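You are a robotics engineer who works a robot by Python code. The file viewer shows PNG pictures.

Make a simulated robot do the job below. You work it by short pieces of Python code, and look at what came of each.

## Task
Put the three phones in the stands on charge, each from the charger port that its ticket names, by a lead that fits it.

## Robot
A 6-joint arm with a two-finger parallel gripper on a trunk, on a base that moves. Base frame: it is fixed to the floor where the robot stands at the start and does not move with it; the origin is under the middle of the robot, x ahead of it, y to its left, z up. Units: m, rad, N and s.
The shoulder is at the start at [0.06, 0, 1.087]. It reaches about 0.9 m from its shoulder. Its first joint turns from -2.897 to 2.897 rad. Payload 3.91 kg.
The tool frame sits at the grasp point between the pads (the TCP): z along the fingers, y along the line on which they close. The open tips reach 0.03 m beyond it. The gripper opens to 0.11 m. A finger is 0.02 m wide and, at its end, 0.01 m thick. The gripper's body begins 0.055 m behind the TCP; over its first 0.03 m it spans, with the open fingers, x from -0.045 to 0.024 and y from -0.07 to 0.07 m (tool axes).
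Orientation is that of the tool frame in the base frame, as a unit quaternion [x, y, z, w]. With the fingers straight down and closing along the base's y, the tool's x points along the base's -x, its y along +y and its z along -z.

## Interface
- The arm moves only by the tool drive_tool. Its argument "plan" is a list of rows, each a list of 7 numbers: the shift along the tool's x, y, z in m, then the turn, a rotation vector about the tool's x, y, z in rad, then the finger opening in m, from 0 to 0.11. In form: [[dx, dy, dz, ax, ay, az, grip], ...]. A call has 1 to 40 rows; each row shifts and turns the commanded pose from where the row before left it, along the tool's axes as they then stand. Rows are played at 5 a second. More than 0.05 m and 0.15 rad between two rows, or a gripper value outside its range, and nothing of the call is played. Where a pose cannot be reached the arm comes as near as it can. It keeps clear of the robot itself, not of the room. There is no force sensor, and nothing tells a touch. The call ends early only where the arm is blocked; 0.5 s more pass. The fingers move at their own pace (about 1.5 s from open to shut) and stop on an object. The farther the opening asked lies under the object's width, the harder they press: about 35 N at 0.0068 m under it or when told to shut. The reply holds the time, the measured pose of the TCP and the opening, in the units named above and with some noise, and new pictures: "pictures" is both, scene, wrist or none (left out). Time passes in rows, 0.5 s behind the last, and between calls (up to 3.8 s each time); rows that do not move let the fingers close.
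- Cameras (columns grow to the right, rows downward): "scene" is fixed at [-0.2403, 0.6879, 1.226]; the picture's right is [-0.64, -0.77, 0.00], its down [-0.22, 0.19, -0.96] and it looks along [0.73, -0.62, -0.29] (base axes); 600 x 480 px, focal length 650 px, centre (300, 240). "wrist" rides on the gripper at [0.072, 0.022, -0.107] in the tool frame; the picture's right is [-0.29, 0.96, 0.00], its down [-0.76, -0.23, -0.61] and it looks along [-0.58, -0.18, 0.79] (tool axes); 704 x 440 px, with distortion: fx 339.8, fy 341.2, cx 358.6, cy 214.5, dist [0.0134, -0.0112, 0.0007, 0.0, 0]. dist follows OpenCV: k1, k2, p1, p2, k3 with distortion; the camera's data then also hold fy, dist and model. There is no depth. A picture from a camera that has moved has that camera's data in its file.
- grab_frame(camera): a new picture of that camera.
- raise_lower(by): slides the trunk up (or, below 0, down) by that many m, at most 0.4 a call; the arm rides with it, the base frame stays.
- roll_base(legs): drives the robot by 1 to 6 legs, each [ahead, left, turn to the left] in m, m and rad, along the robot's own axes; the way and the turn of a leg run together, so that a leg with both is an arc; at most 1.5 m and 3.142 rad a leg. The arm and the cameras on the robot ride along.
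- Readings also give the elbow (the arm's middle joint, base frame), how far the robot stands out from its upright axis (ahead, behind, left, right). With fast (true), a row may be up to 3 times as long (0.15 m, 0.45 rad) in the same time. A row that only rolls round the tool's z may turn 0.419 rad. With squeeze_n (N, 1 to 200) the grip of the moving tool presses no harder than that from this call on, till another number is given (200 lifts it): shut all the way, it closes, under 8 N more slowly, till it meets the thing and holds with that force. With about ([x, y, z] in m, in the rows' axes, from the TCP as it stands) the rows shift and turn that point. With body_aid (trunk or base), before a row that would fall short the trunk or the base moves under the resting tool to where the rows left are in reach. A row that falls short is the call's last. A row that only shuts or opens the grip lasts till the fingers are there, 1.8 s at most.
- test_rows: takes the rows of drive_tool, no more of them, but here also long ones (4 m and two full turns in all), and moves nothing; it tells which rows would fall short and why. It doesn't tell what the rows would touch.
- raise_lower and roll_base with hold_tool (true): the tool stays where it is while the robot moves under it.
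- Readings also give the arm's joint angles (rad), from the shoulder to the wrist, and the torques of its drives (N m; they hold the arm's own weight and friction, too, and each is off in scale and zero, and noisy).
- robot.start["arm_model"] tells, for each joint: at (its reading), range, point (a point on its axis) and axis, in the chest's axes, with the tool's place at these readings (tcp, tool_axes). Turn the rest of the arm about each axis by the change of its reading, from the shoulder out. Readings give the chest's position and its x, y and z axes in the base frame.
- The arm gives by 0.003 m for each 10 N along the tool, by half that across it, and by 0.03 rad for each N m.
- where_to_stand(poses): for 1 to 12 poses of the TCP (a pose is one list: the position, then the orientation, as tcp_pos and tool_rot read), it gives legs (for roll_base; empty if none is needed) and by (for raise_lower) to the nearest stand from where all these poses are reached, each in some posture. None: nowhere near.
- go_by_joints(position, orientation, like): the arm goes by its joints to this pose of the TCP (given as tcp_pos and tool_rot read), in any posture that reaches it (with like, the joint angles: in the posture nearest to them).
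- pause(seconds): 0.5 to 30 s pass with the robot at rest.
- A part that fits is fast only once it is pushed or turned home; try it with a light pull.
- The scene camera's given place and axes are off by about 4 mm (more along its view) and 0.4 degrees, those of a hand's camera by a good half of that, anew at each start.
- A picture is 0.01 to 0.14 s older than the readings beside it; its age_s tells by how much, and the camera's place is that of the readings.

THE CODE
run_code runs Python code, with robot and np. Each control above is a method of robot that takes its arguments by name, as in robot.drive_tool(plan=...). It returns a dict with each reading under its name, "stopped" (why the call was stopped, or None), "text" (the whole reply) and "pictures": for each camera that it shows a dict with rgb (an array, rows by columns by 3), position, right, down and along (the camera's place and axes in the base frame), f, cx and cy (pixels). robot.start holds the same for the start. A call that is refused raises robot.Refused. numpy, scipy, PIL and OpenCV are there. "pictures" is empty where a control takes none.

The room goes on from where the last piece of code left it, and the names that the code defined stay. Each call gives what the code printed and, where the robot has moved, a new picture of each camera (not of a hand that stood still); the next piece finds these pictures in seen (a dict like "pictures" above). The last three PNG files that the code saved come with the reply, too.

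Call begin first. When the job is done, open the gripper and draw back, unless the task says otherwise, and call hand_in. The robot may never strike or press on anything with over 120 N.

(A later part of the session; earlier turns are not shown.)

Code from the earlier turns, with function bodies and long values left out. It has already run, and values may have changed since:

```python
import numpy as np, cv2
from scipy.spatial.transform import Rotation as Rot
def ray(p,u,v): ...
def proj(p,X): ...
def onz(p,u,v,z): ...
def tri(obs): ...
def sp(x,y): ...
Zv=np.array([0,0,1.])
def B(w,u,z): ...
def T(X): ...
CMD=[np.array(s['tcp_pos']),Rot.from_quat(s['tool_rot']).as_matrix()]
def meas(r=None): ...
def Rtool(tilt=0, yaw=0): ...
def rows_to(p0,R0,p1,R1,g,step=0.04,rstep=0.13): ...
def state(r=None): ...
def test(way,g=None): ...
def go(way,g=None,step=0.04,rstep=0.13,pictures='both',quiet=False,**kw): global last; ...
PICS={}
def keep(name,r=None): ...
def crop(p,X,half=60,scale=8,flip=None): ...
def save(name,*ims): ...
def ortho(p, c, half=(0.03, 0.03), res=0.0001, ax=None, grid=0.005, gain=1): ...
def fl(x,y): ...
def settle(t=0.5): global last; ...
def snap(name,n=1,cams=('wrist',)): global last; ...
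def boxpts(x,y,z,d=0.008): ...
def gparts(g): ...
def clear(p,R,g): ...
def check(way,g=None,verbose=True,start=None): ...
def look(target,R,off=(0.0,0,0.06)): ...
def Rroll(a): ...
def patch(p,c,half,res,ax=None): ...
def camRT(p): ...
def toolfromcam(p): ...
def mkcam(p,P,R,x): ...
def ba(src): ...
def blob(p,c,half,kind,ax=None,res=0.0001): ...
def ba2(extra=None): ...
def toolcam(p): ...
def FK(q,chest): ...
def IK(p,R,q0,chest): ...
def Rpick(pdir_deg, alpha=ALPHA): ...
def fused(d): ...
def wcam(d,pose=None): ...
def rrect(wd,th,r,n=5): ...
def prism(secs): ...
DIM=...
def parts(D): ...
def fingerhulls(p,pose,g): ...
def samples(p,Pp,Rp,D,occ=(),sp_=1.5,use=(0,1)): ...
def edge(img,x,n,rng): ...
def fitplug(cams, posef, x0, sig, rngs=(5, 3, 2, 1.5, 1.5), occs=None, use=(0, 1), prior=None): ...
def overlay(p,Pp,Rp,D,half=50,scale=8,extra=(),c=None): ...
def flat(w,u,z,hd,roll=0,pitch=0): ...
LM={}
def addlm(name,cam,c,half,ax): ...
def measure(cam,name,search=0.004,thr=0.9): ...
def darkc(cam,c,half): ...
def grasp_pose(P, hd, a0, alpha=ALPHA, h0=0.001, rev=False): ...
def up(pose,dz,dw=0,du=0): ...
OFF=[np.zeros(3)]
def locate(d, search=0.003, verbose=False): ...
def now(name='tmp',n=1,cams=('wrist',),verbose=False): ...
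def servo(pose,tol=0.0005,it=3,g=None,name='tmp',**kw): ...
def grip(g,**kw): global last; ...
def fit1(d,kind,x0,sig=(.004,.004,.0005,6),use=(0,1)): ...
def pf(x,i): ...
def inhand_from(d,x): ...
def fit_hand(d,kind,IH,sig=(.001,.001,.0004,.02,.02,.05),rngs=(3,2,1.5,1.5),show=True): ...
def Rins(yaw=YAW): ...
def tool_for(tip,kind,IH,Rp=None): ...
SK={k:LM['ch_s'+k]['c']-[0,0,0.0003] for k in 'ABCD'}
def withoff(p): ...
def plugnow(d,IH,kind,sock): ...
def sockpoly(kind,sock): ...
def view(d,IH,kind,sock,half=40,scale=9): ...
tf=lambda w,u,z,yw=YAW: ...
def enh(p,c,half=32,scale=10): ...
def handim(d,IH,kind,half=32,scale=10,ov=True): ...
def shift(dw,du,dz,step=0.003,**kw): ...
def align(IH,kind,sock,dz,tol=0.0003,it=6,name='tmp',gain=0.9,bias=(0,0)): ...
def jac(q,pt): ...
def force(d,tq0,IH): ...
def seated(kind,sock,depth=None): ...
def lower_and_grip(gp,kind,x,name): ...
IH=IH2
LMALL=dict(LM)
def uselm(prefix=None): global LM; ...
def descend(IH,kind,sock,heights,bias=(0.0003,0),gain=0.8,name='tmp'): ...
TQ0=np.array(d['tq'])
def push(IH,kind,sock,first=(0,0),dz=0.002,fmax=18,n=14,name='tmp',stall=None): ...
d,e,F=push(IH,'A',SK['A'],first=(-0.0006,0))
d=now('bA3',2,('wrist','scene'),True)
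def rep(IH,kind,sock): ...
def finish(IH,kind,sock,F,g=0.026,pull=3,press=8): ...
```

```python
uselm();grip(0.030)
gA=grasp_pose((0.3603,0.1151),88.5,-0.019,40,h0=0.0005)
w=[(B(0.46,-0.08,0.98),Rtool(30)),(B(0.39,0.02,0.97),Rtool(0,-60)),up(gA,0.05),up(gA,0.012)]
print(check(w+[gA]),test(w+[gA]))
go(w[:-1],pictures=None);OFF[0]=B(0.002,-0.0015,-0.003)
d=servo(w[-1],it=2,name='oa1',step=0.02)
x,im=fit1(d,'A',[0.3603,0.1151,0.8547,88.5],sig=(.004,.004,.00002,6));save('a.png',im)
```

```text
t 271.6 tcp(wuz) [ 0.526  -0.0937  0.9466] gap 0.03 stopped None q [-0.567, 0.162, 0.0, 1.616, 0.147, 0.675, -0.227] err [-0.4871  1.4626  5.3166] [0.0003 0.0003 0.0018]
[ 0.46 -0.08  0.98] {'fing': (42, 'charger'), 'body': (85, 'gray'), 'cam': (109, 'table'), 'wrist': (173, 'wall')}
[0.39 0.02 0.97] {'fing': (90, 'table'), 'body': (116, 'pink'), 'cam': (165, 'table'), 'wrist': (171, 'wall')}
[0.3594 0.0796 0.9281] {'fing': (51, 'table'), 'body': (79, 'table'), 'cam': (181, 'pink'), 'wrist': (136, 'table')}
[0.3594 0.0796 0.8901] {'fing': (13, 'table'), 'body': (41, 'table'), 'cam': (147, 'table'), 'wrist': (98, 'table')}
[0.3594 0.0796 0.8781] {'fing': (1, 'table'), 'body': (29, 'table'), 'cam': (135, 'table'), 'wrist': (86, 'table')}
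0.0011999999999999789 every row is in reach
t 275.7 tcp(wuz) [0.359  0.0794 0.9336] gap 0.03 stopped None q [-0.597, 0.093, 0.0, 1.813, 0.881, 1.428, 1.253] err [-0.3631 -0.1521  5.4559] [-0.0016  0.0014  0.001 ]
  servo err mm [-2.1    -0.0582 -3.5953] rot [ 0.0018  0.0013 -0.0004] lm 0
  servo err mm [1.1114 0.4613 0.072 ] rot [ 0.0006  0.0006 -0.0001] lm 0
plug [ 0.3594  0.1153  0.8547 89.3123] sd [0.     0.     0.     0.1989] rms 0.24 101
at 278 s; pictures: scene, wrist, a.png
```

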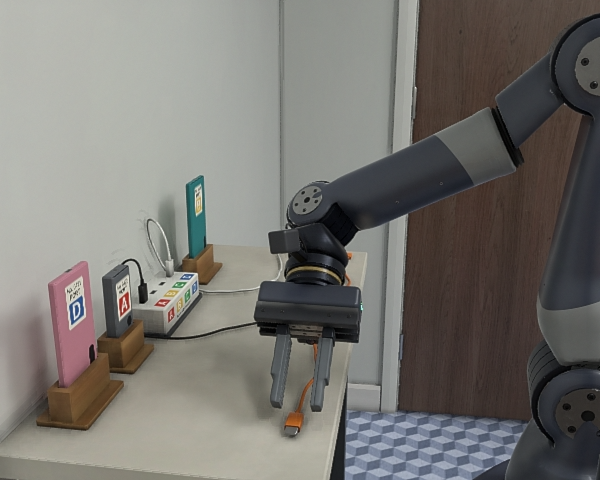

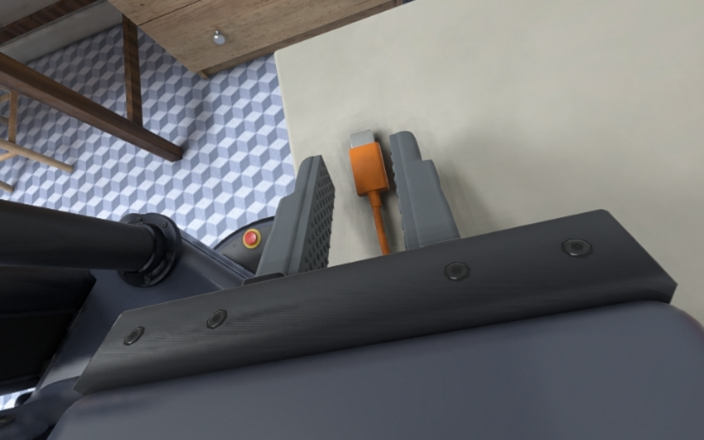

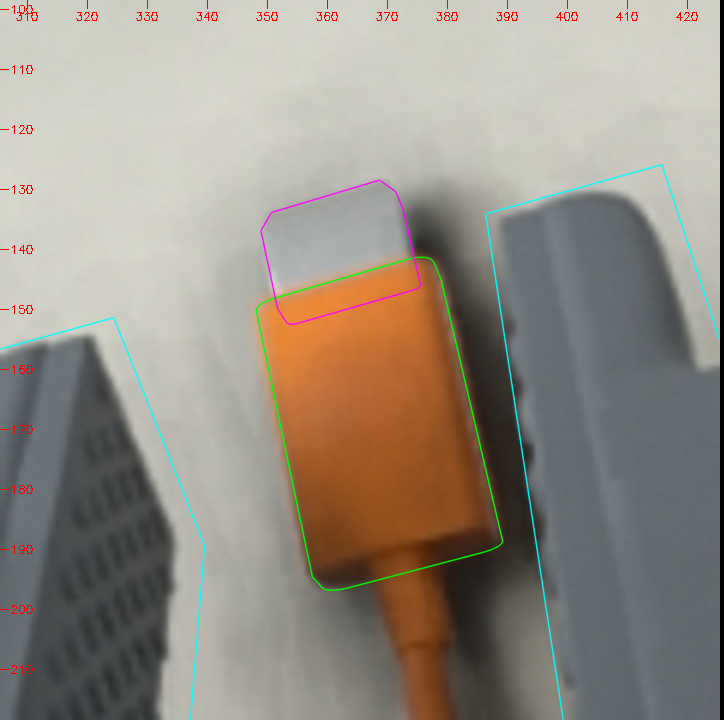

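```python
gA=grasp_pose((0.3598,0.1151),89.0,-0.019,40,h0=0.0005)
d,x,im1,im2=lower_and_grip(gA,'A',x,'oa2');save('a.png',im1,im2)
IH=list(inhand_from(d,x));print(IH)
c0=(CMD[0].copy(),CMD[1].copy())
go([up(c0,0.015)],step=0.005,pictures=None)
go([up(c0,0.06,0.04,-0.01)],step=0.015,pictures=None);d=now('oa4',2)
IH2,im=fit_hand(d,'A',IH,sig=(.001,.001,.00005,.01,.01,.04));save('b.png',im)
```

```text
servo err mm [-0.2103 -0.1857  1.243 ] rot [-0.0011 -0.0077 -0.0024] lm 0
  tcp-target mm [ 0.2137  0.188  -1.1929] cmd-true [ 0.5875 -1.4706 -4.7874] [-0.51, -8.29, 1.63, -6.44, 0.82, 0.59, 0.01]
plug [ 0.3599  0.1153  0.8547 88.9468] sd [0.     0.     0.     0.1755] rms 0.23 113
t 281.3 tcp(wuz) [0.3579 0.0798 0.8771] gap 0.0147 stopped None q [-0.595, 0.183, 0.0, 1.909, 0.911, 1.323, 1.098] err [-2.0649  1.5627  4.9362] [0.0022 0.0075 0.0006]
  tcp-target mm [-0.9248  0.4587 -0.698 ] 0.0147 [-0.5, -8.12, 1.56, -6.82, 0.8, 0.55, 0.05]
plug [ 0.3583  0.1154  0.8547 88.6402] sd [0.0001 0.     0.     0.514 ] rms 0.19 47
[array([ 0.005 , -0.0005,  0.0418]), array([[ 0.6368,  0.0025,  0.7711],
       [ 0.0063, -1.    , -0.002 ],
       [ 0.771 ,  0.0062, -0.6368]])]
t 283.1 tcp(wuz) [0.3593 0.0789 0.8927] gap 0.0147 stopped None q [-0.593, 0.157, 0.0, 1.883, 0.901, 1.356, 1.138] err [-0.6557  0.5909  5.5362] [0.0022 0.0075 0.0006]
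t 284.5 tcp(wuz) [0.3979 0.0695 0.9376] gap 0.0147 stopped None q [-0.578, 0.202, 0.0, 1.681, 0.876, 1.466, 1.251] err [-2.0672  1.1821  5.4362] [0.0022 0.0075 0.0006]
  inhand d(a,b,h)mm [-0.0087 -0.1134 -0.0075] rot deg [ 0.3511  0.2451 -0.3256] sd [0.0404 0.0432 0.0499] [0.512  0.3657 0.3954] rms 0.19 54
at 285 s; pictures: scene, wrist, a.png, b.png
```

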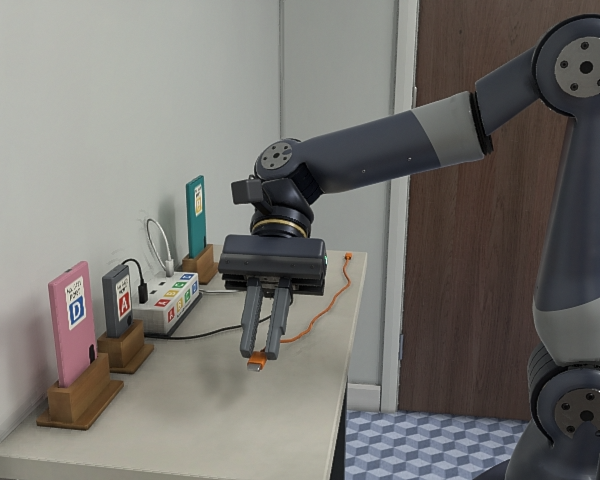

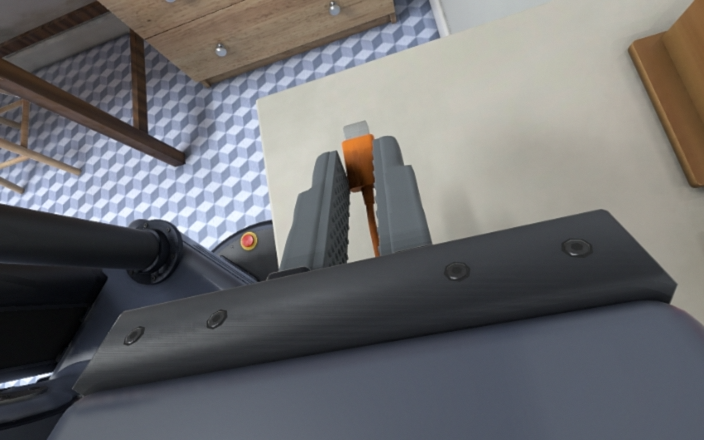

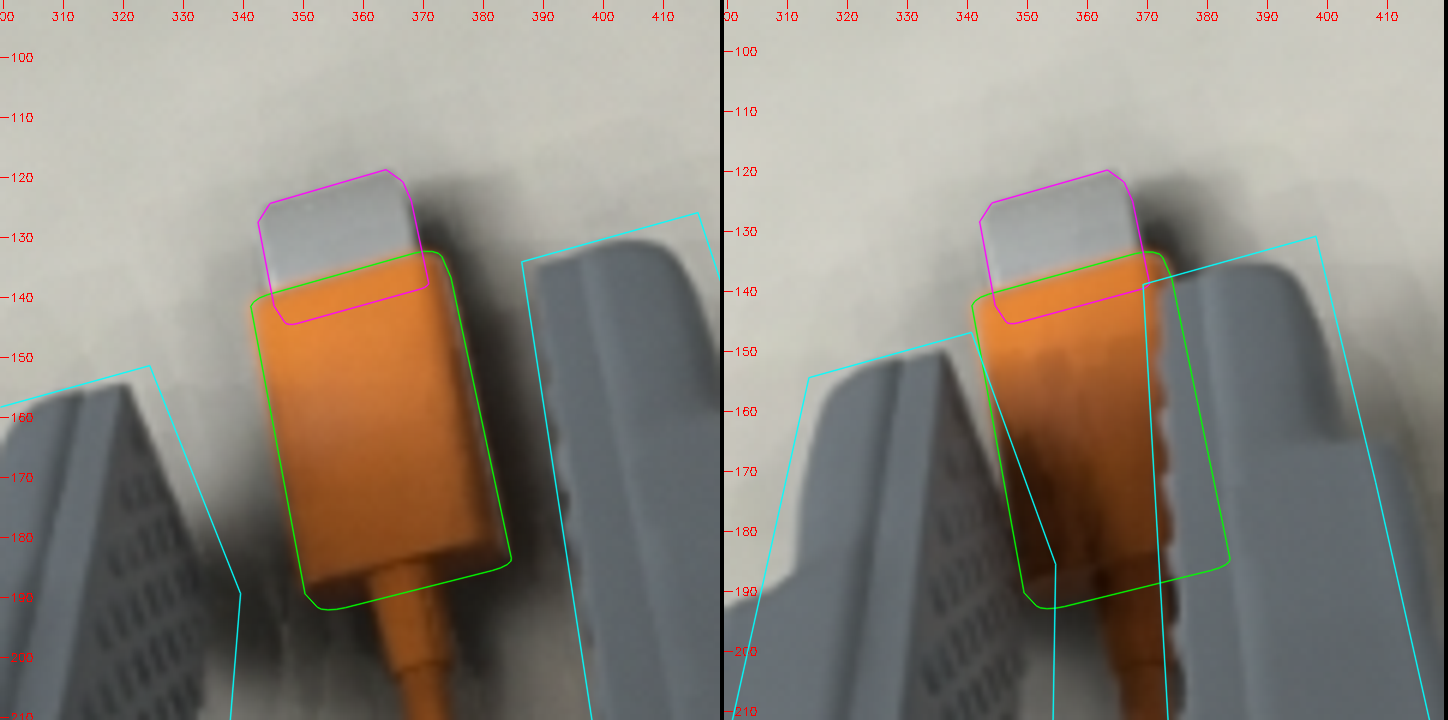

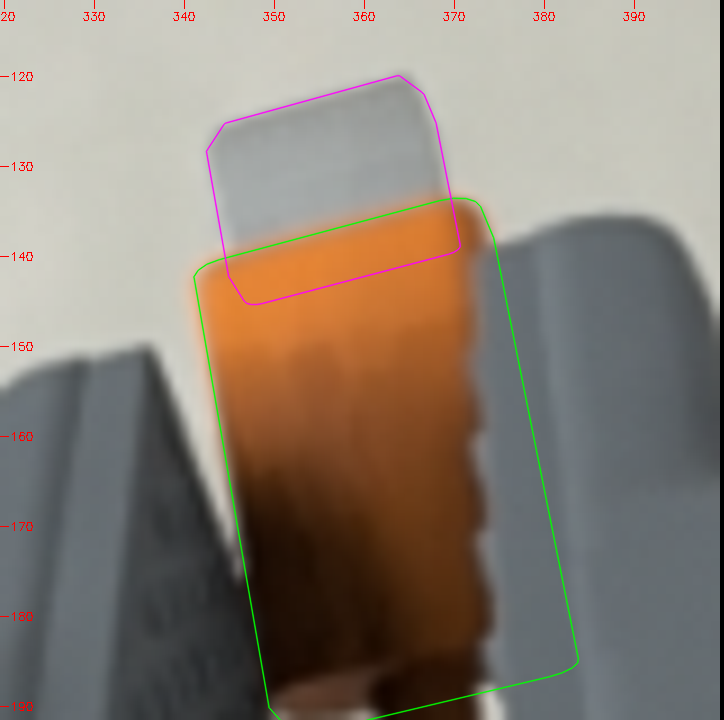

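```python
IH=IH2
CORN=np.array([-0.01,0,0.03])
def hrel(IH): return (IH[0]-CORN)@IH[1][:,2]
print('h above finger corner',hrel(IH)*1000, 'black was',hrel([np.array([0.0054,-0.001,0.0426]),np.array([[0.6428,-0.0058,0.766],[-0.0037,-1.,-0.0044],[0.766,0.,-0.6428]])])*1000)
tp=tool_for(SK['B']+[0,0,0.015],'A',IH)
w=[(B(0.43,0.06,0.97),Rpick(90,70)),(B(0.45,0.04,0.98),Rtool(0,-50)),(B(0.47,0.02,0.97),Rtool(30,-10)),(B(0.49,0.0,0.96),tp[1])]
print(check(w),test(w))
r=go(w,step=0.025,rstep=0.1);a=r['pictures']
r=go([(B(0.52,-0.08,0.975),tp[1])],step=0.015);save('a.png',a['scene']['rgb'],a['wrist']['rgb'])
```

```text
h above finger corner 4.135382814696949 black was 3.70152
[0.43 0.06 0.97] {'fing': (61, 'table'), 'body': (86, 'pink'), 'cam': (131, 'pink'), 'wrist': (138, 'gray')}
[0.45 0.04 0.98] {'fing': (90, 'table'), 'body': (60, 'pink'), 'cam': (133, 'pink'), 'wrist': (109, 'wall')}
[0.47 0.02 0.97] {'fing': (88, 'gray'), 'body': (63, 'pink'), 'cam': (150, 'table'), 'wrist': (116, 'wall')}
[0.49 0.   0.96] {'fing': (65, 'gray'), 'body': (98, 'pink'), 'cam': (116, 'table'), 'wrist': (183, 'pink')}
0.06031799759506591 every row is in reach
t 290.6 tcp(wuz) [0.4891 0.0016 0.9657] gap 0.0147 stopped None q [-0.859, 0.047, 0.0, 1.674, -0.15, 0.74, 0.213] err [-0.8963  1.585   5.7   ] [ 0.0005 -0.0047 -0.0008]
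t 292.1 tcp(wuz) [ 0.5192 -0.0786  0.9796] gap 0.0147 stopped None q [-0.613, 0.12, 0.0, 1.553, 0.082, 0.784, -0.145] err [-0.8399  1.4038  4.6   ] [-0.0023 -0.0012  0.0009]
at 292 s; pictures: scene, wrist, a.png
```

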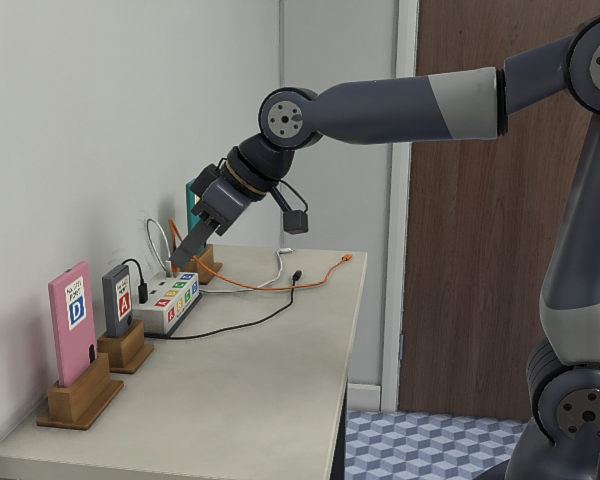

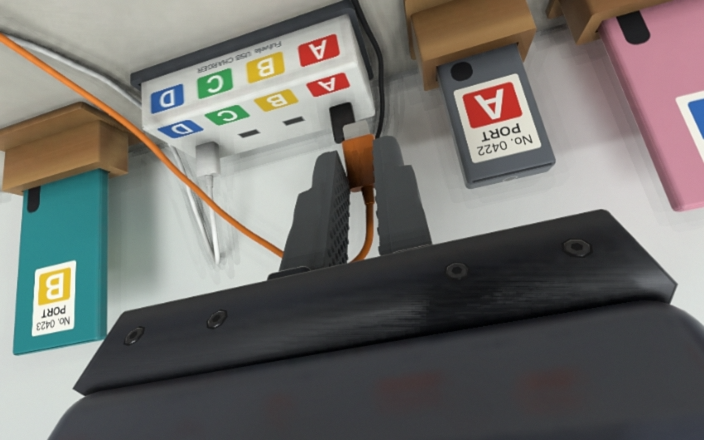

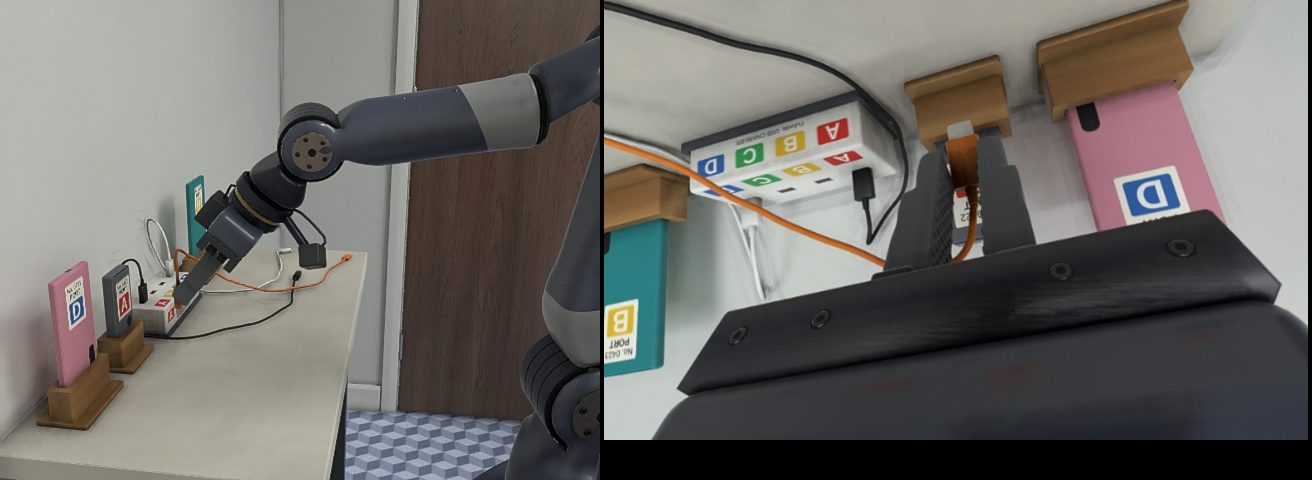

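```python
def set_h(IH,h):
    cam=toolcam(PICS['tmp']['wrist'])['position'];r=IH[0]-cam
    return [IH[0]+r*(h-hrel(IH))/(r@IH[1][:,2]),IH[1]]
IH=set_h(IH,0.0043)
OFF[0]=B(0.0008,-0.0008,-0.0035)
w=[withoff(tool_for(SK['B']+[-0.04,0,0.03],'A',IH)),withoff(tool_for(SK['B']+[0,0,0.018],'A',IH)),withoff(tool_for(SK['B']+[0,0,0.009],'A',IH))]
print(check(w));r=go(w,step=0.01)
uselm('ch_');d=now('oB1',2,('wrist','scene'),True)
save('b.png',view(d,IH,'A',SK['B']),crop(d['scene'],(170,270),60,6))
```

```text
[ 0.5333 -0.13    0.9616] {'fing': (43, 'charger'), 'body': (85, 'gray'), 'cam': (118, 'table'), 'wrist': (157, 'wall')}
[ 0.5733 -0.13    0.9496] {'fing': (29, 'charger'), 'body': (53, 'gray'), 'cam': (106, 'table'), 'wrist': (117, 'wall')}
[ 0.5733 -0.13    0.9406] {'fing': (20, 'charger'), 'body': (47, 'gray'), 'cam': (97, 'table'), 'wrist': (117, 'wall')}
0.019961187882818532
t 294.9 tcp(wuz) [ 0.5722 -0.1292  0.9462] gap 0.0147 stopped None q [-0.504, 0.305, 0.0, 1.447, 0.19, 0.719, -0.316] err [-1.1306  0.8662  5.573 ] [ 0.0001 -0.0023  0.0001]
  locate 8 rms 0.028 corr mm [ 0.4809 -0.7186  0.1365]
  tip-socket mm [ 0.0211 -0.4542 10.7575] tilt deg(w,u,z) [-0.0201 -0.0448  0.0607] lm 8 cmd-true [ 0.8144 -0.3376 -5.2396] tq [-0.49, -13.04, 1.83, -8.58, 0.17, -0.53, 0.03]
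at 295 s; pictures: scene, wrist, b.png
```

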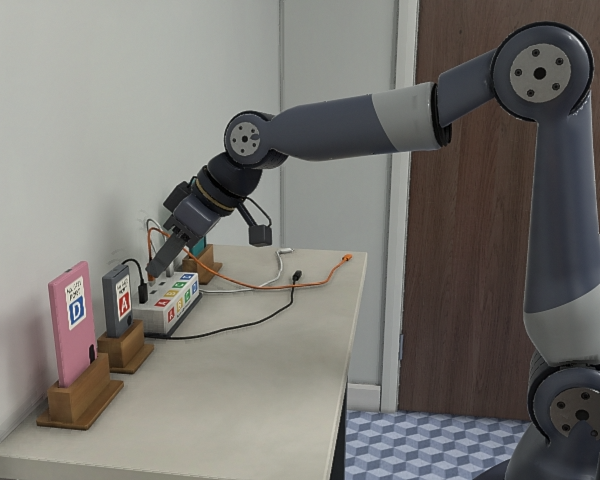

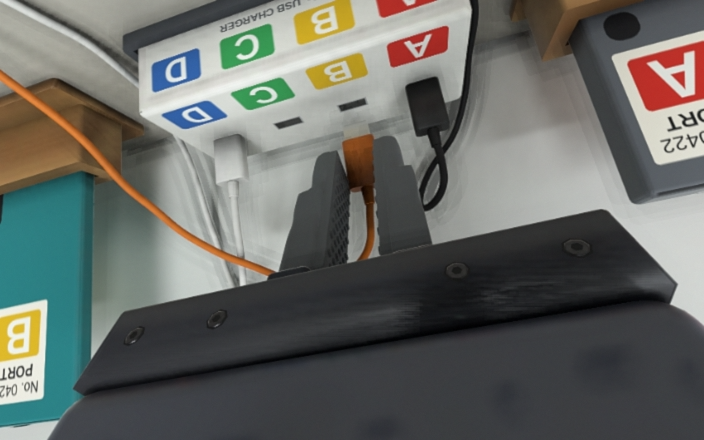

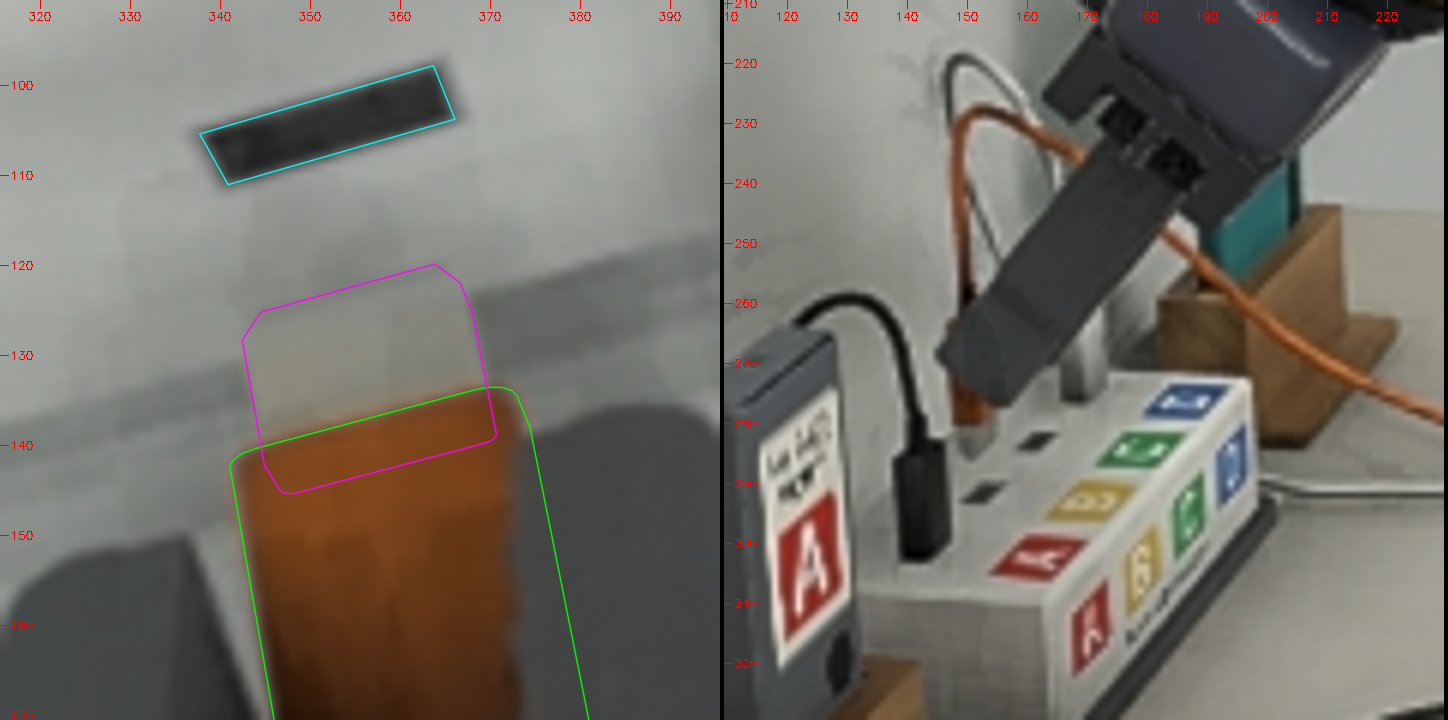

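```python
d,e=descend(IH,'A',SK['B'],[0.008,0.006,0.0042,0.0026,0.0012],bias=(0,0))
TQ0=np.array(d['tq'])
if max(abs(e[0]),abs(e[1]))<0.0007:
    d,e,F=push(IH,'A',SK['B'],first=(-e[0]*0.8,-e[1]*0.8))
d=now('oB3',2,('wrist','scene'),True)
save('b.png',view(d,IH,'A',SK['B']),crop(d['scene'],(155,282),30,12))
```

```text
tip-socket mm [ 0.0011 -0.4237 10.8225] tilt deg(w,u,z) [-0.0193 -0.0452  0.0619] lm 8 cmd-true [ 0.8348 -0.3669 -5.3045] tq [-0.45, -12.82, 1.91, -8.72, 0.17, -0.56, 0.05]
  tip-socket mm [0.7067 0.6685 7.7511] tilt deg(w,u,z) [-0.0586 -0.0583  0.0054] lm 8 cmd-true [ 0.1376 -1.1727 -5.0498] tq [-0.43, -12.99, 1.74, -8.52, 0.14, -0.53, 0.05]
  tip-socket mm [-0.719   0.837   6.4693] tilt deg(w,u,z) [-0.0203 -0.085   0.0573] lm 9 cmd-true [ 1.0193 -1.8262 -5.5092] tq [-0.5, -12.37, 1.65, -8.47, 0.16, -0.53, 0.06]
  tip-socket mm [ 0.4748 -0.6785  3.3448] tilt deg(w,u,z) [-0.0193 -0.0588  0.0576] lm 8 cmd-true [ 0.3805 -0.9793 -4.6643] tq [-0.67, -13.3, 1.67, -8.58, 0.15, -0.5, 0.06]
  tip-socket mm [0.1857 0.5136 2.6754] tilt deg(w,u,z) [-0.0446 -0.0391  0.0189] lm 8 cmd-true [ 0.2739 -1.6634 -4.747 ] tq [-0.46, -12.56, 1.59, -8.43, 0.16, -0.52, 0.05]
  tip-socket mm [-0.0805  0.2298  0.7338] tilt deg(w,u,z) [-0.0467 -0.0128  0.0314] lm 8 cmd-true [ 0.3714 -1.7872 -4.2911] tq [-0.54, -12.71, 1.71, -8.6, 0.23, -0.57, 0.0]
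  e mm [-0.13 -1.03 -0.1 ] F [0.4 0.8 2.6] tilt [ 0.03 -0.28  0.07] lm 8
  e mm [-0.02 -0.57 -1.2 ] F [-1.5  0.7  3.6] tilt [-0.03 -0.19  0.01] lm 7
  e mm [-0.11 -0.31 -1.93] F [0.6 0.3 5.7] tilt [-0.03 -0.54  0.03] lm 7
  e mm [-0.09 -0.07 -2.94] F [0.3 0.5 7.5] tilt [-0.05 -0.61  0.01] lm 7
  e mm [-0.06 -0.16 -3.61] F [0.1 2.5 9.7] tilt [ 0.05 -0.81  0.05] lm 7
  e mm [-0.08 -0.11 -4.24] F [-0.5  2.1 10.6] tilt [ 0.04 -0.89  0.07] lm 7
  e mm [-0.1  -0.07 -7.11] F [0.1 1.1 9.9] tilt [-0.05 -0.88 -0.  ] lm 8
  e mm [-0.1  -0.14 -8.52] F [ 0.6  2.6 10.8] tilt [-0.03 -0.92  0.08] lm 8
  e mm [-0.07 -0.15 -8.59] F [ 0.4  2.8 14. ] tilt [-0.03 -1.15  0.1 ] lm 8
  locate 8 rms 0.049 corr mm [ 0.9225 -0.4477  0.1997]
  tip-socket mm [-0.0676 -0.1476 -8.5962] tilt deg(w,u,z) [-0.0343 -1.1463  0.0996] lm 8 cmd-true [  1.2952  -1.5565 -12.5086] tq [1.15, -4.79, 1.67, -1.78, -0.66, 1.24, 0.02]
at 314 s; pictures: scene, wrist, b.png
```

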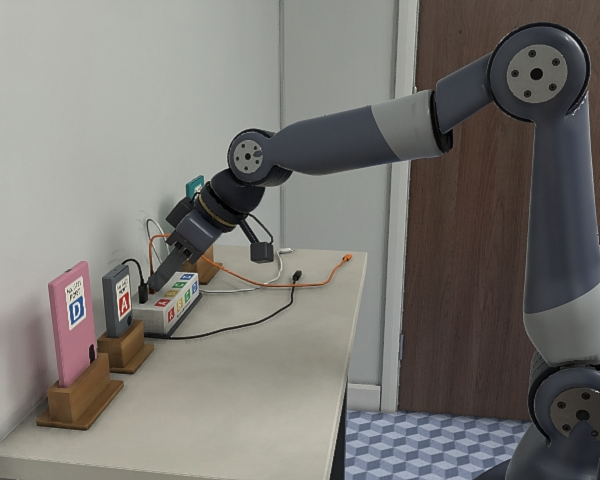

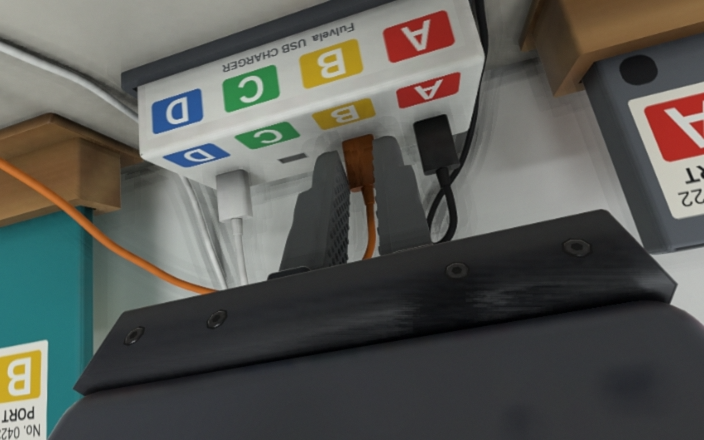

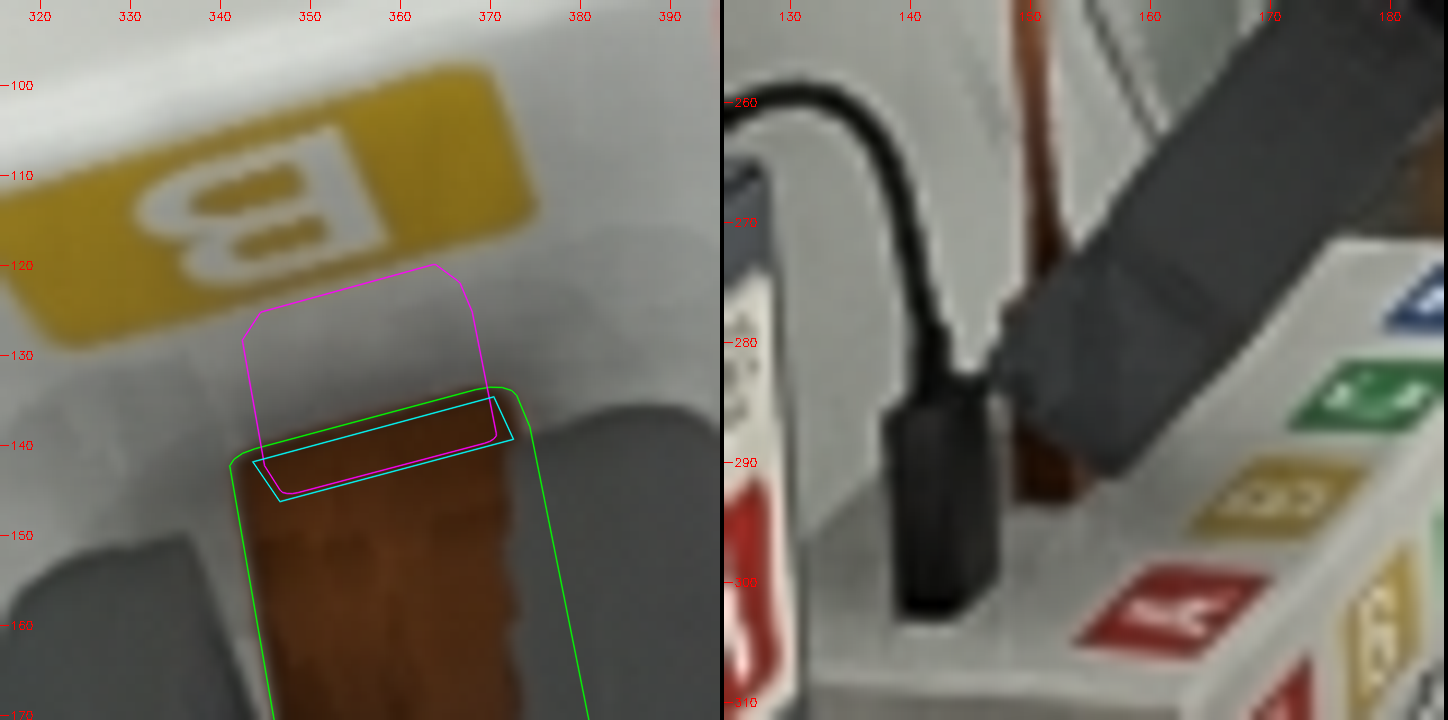

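```python
shift(0,0.0006,0);finish(IH,'A',SK['B'],F,g=0.023)
```

```text
e mm [-0.29 -0.06 -8.41] F [ 0.2 -0.9 -5.5]
  e mm [-0.13 -0.08 -8.48] F [0.1 0.4 9.3]
  e mm [-0.18 -0.07 -8.5 ] F [ 0.7 -0.3  2.9]
t 320.7 tcp(wuz) [ 0.573  -0.1295  0.9256] gap 0.0227 stopped None q [-0.503, 0.321, 0.0, 1.487, 0.206, 0.667, -0.333] err [0.1986 0.815  4.6874] [-0.0021  0.001   0.0036]
t 322.5 tcp(wuz) [ 0.5256 -0.1292  0.9443] gap 0.0227 stopped None q [-0.475, 0.187, 0.0, 1.59, 0.225, 0.703, -0.365] err [-1.4624  0.8451  4.0444] [-0.001   0.0034  0.0032]
  locate 7 rms 0.025 corr mm [-0.7861  0.3961  0.1275]
at 323 s; pictures: scene, wrist, a.png
```

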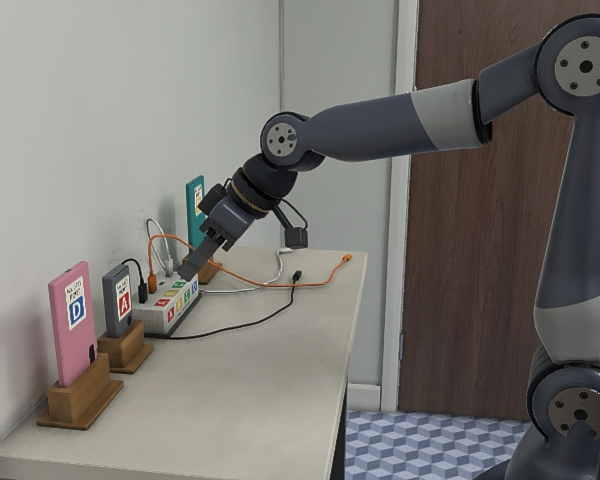

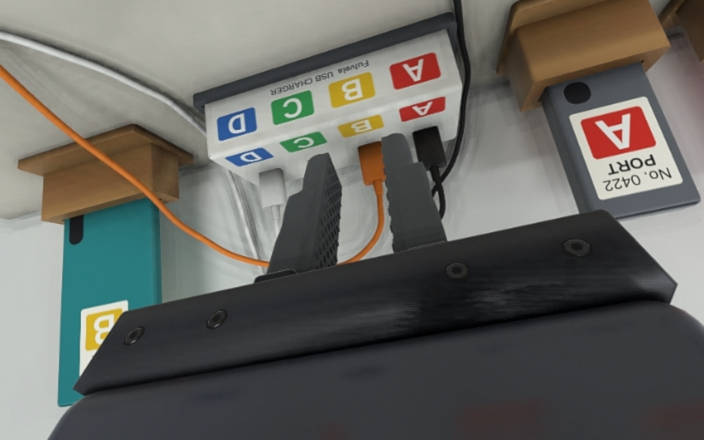

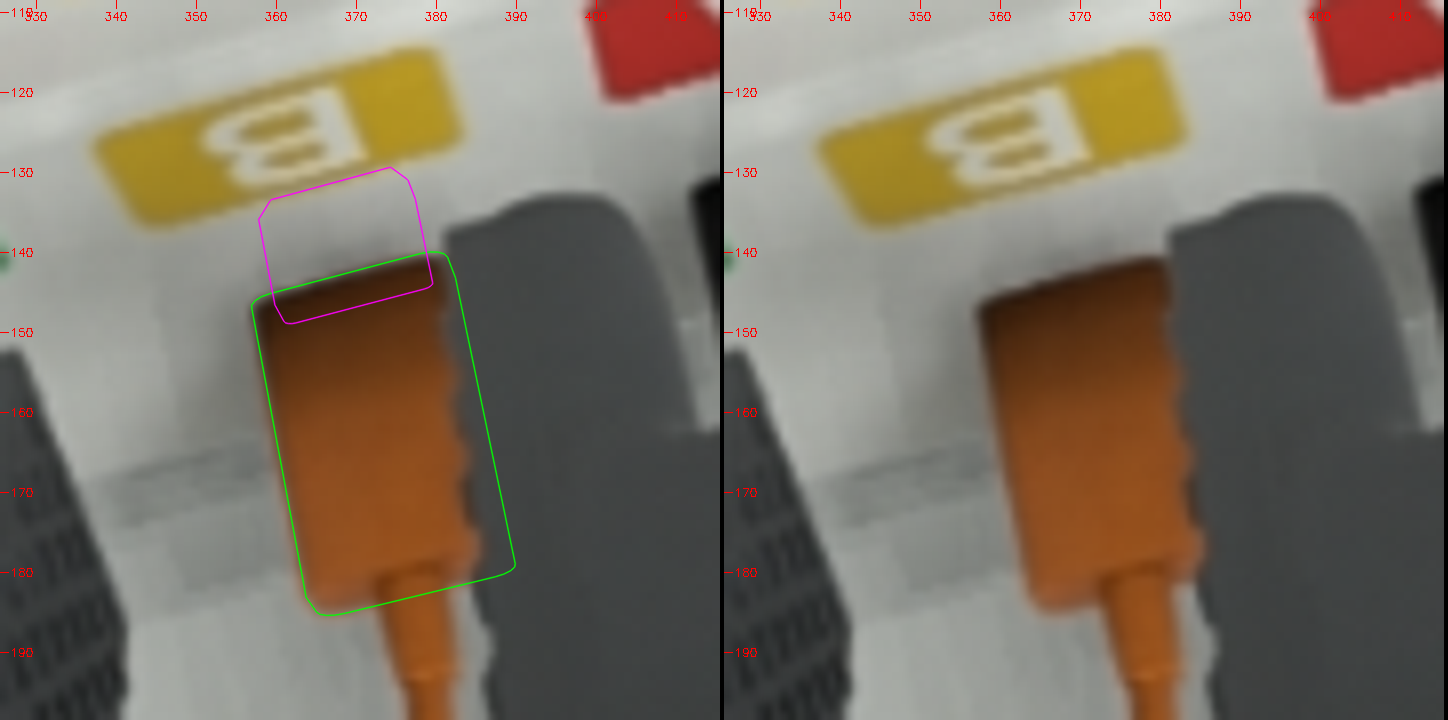

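```python
uselm()
w=[(B(0.47,-0.13,1.0),Rtool(30)),(B(0.43,-0.2,1.01),Rtool(10)),(B(0.43,-0.36,0.98),Rtool(0))]
print(check(w,g=0.11),test(w));go(w[:1],pictures=None);go(w[1:],g=0.11,pictures=None);d=now('free1',2)
save('a.png',ortho(d['cam'],(0.43,-0.36,0.854),(0.13,0.12),0.00022,grid=0.02))
go((B(0.41,-0.43,0.93),Rtool(0)),pictures=None);d=now('free2',2)
save('b.png',ortho(d['cam'],(0.40,-0.43,0.854),(0.06,0.08),0.00013,grid=0.01))
```

```text
[ 0.47 -0.13  1.  ] {'fing': (43, 'charger'), 'body': (88, 'gray'), 'cam': (113, 'table'), 'wrist': (170, 'wall')}
[ 0.43 -0.2   1.01] {'fing': (110, 'gray'), 'body': (129, 'teal'), 'cam': (191, 'table'), 'wrist': (181, 'wall')}
[ 0.43 -0.36  0.98] {'fing': (100, 'table'), 'body': (109, 'teal'), 'cam': (221, 'teal'), 'wrist': (154, 'wall')}
0.042633121063085484 every row is in reach
t 324.0 tcp(wuz) [ 0.4682 -0.129   1.0044] gap 0.0227 stopped None q [-0.443, 0.072, 0.0, 1.477, 0.162, 1.089, -0.319] err [-1.7863  0.9884  4.4   ] [-0.0052 -0.0035 -0.0019]
t 326.7 tcp(wuz) [ 0.4294 -0.3558  0.9844] gap 0.1103 stopped None q [-0.028, 0.536, 0.0, 0.876, 0.007, 1.73, -0.693] err [-0.6193  4.2104  4.4   ] [-0.003  -0.0033  0.0014]
t 328.2 tcp(wuz) [ 0.41   -0.4258  0.9347] gap 0.1103 stopped None q [0.098, 0.639, 0.0, 0.869, 0.009, 1.635, -0.819] err [0.0316 4.1557 4.7   ] [-0.0075 -0.0028  0.0014]
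at 329 s; pictures: scene, wrist, a.png, b.png
```

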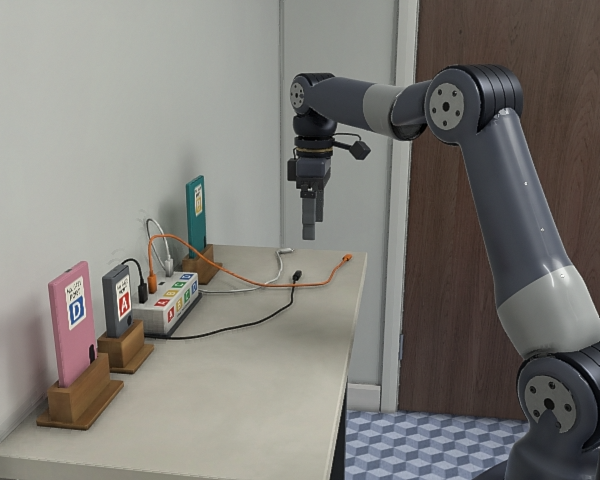

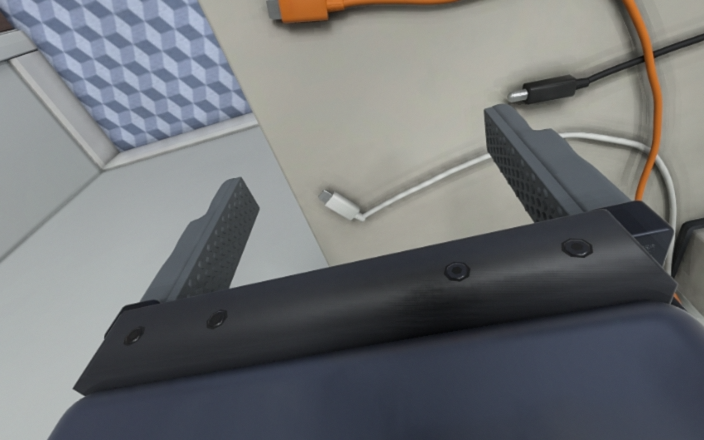

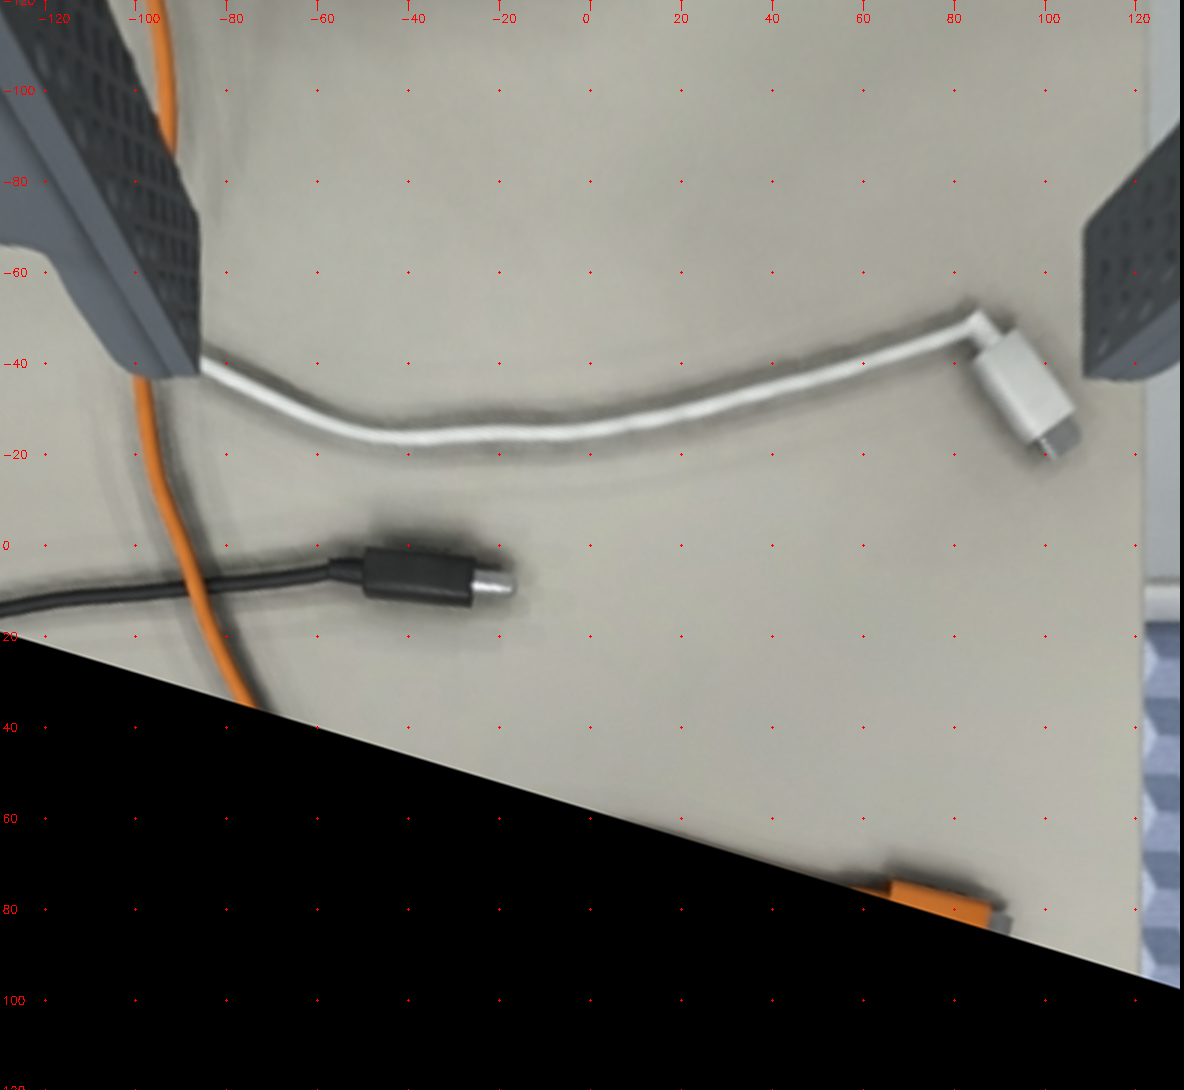

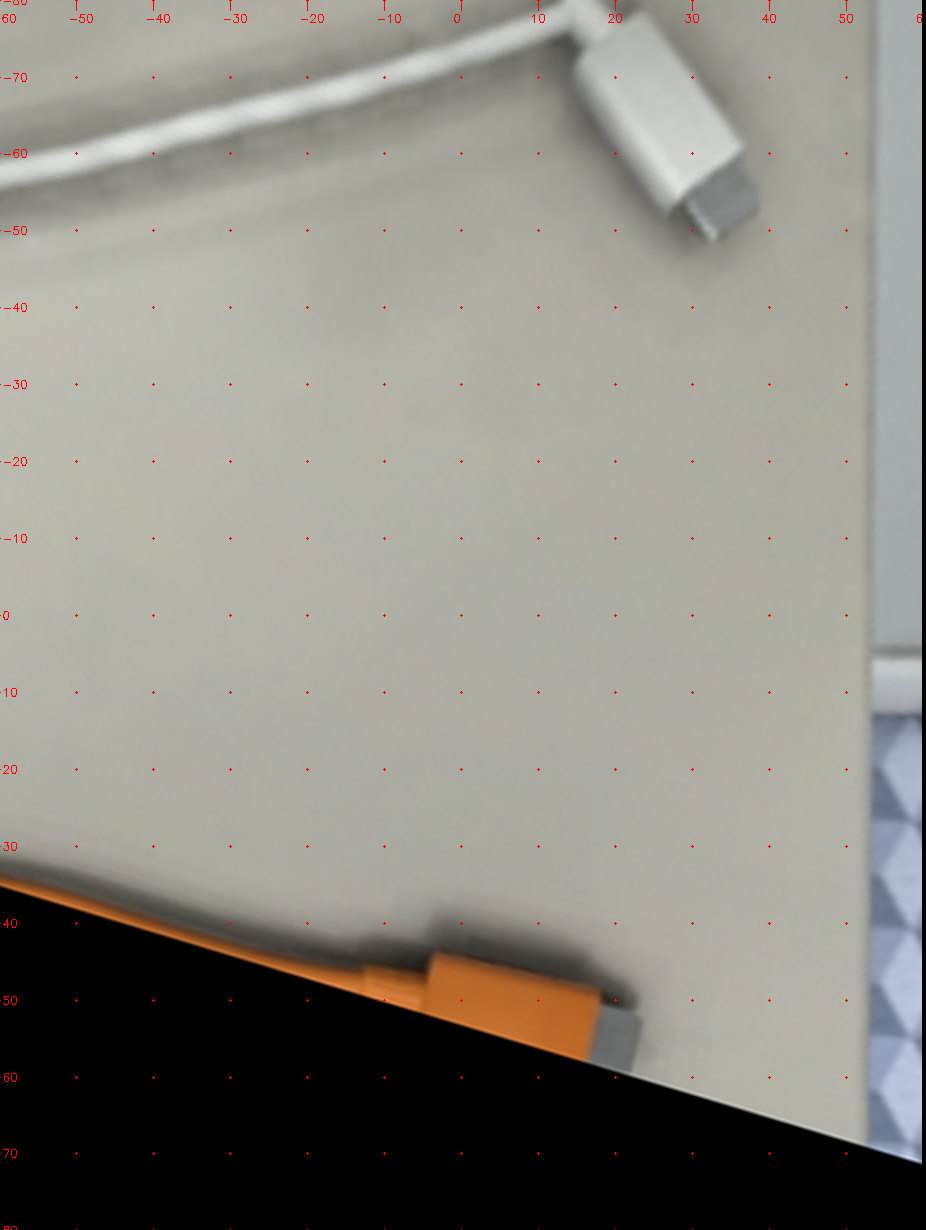

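```python
x,im=fit1(PICS['free2'],'C',[0.456,-0.462,0.854,-142],sig=(.004,.004,.00002,8))
gc=grasp_pose(x[:2],x[3],-0.021,90,h0=0.001)
grip(0.028)
w=[up(gc,0.04),up(gc,0.012)];print(check(w+[gc]),test(w+[gc]))
go(w[0],pictures=None);OFF[0]=B(0.0,-0.003,-0.004)
d=servo(w[1],it=2,name='wc1',step=0.015)
x,im2=fit1(d,'C',x,sig=(.004,.004,.00002,8));save('a.png',im,im2)
```

```text
plug [   0.4559   -0.4625    0.854  -141.5899] sd [0.0001 0.0001 0.     0.425 ] rms 0.29 44
t 330.1 tcp(wuz) [ 0.4093 -0.4261  0.935 ] gap 0.0283 stopped None q [0.096, 0.641, 0.0, 0.866, 0.005, 1.639, -0.817] err [-0.7309  3.8938  5.    ] [-0.0063 -0.0002 -0.0005]
[ 0.4645 -0.4557  0.9217] {'fing': (42, 'table'), 'body': (78, 'wall'), 'cam': (167, 'table'), 'wrist': (96, 'wall')}
[ 0.4645 -0.4557  0.8937] {'fing': (14, 'table'), 'body': (78, 'wall'), 'cam': (139, 'table'), 'wrist': (96, 'wall')}
[ 0.4645 -0.4557  0.8817] {'fing': (2, 'table'), 'body': (78, 'wall'), 'cam': (127, 'table'), 'wrist': (96, 'wall')}
0.0017000000000000348 every row is in reach
t 332.2 tcp(wuz) [ 0.4634 -0.4531  0.9261] gap 0.0283 stopped None q [0.059, 0.843, 0.0, 0.555, 0.003, 1.744, -1.45] err [-1.1579  2.5127  4.4   ] [-0.0044 -0.001   0.0002]
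  servo err mm [ 1.1953  1.7282 -0.2422] rot [0.001  0.0014 0.0001] lm 0
  servo err mm [-1.7486 -0.9899  0.2462] rot [0.0014 0.0017 0.    ] lm 0
plug [   0.4574   -0.4607    0.854  -144.2795] sd [0.0001 0.0001 0.     0.1936] rms 0.21 70
at 335 s; pictures: scene, wrist, a.png
```

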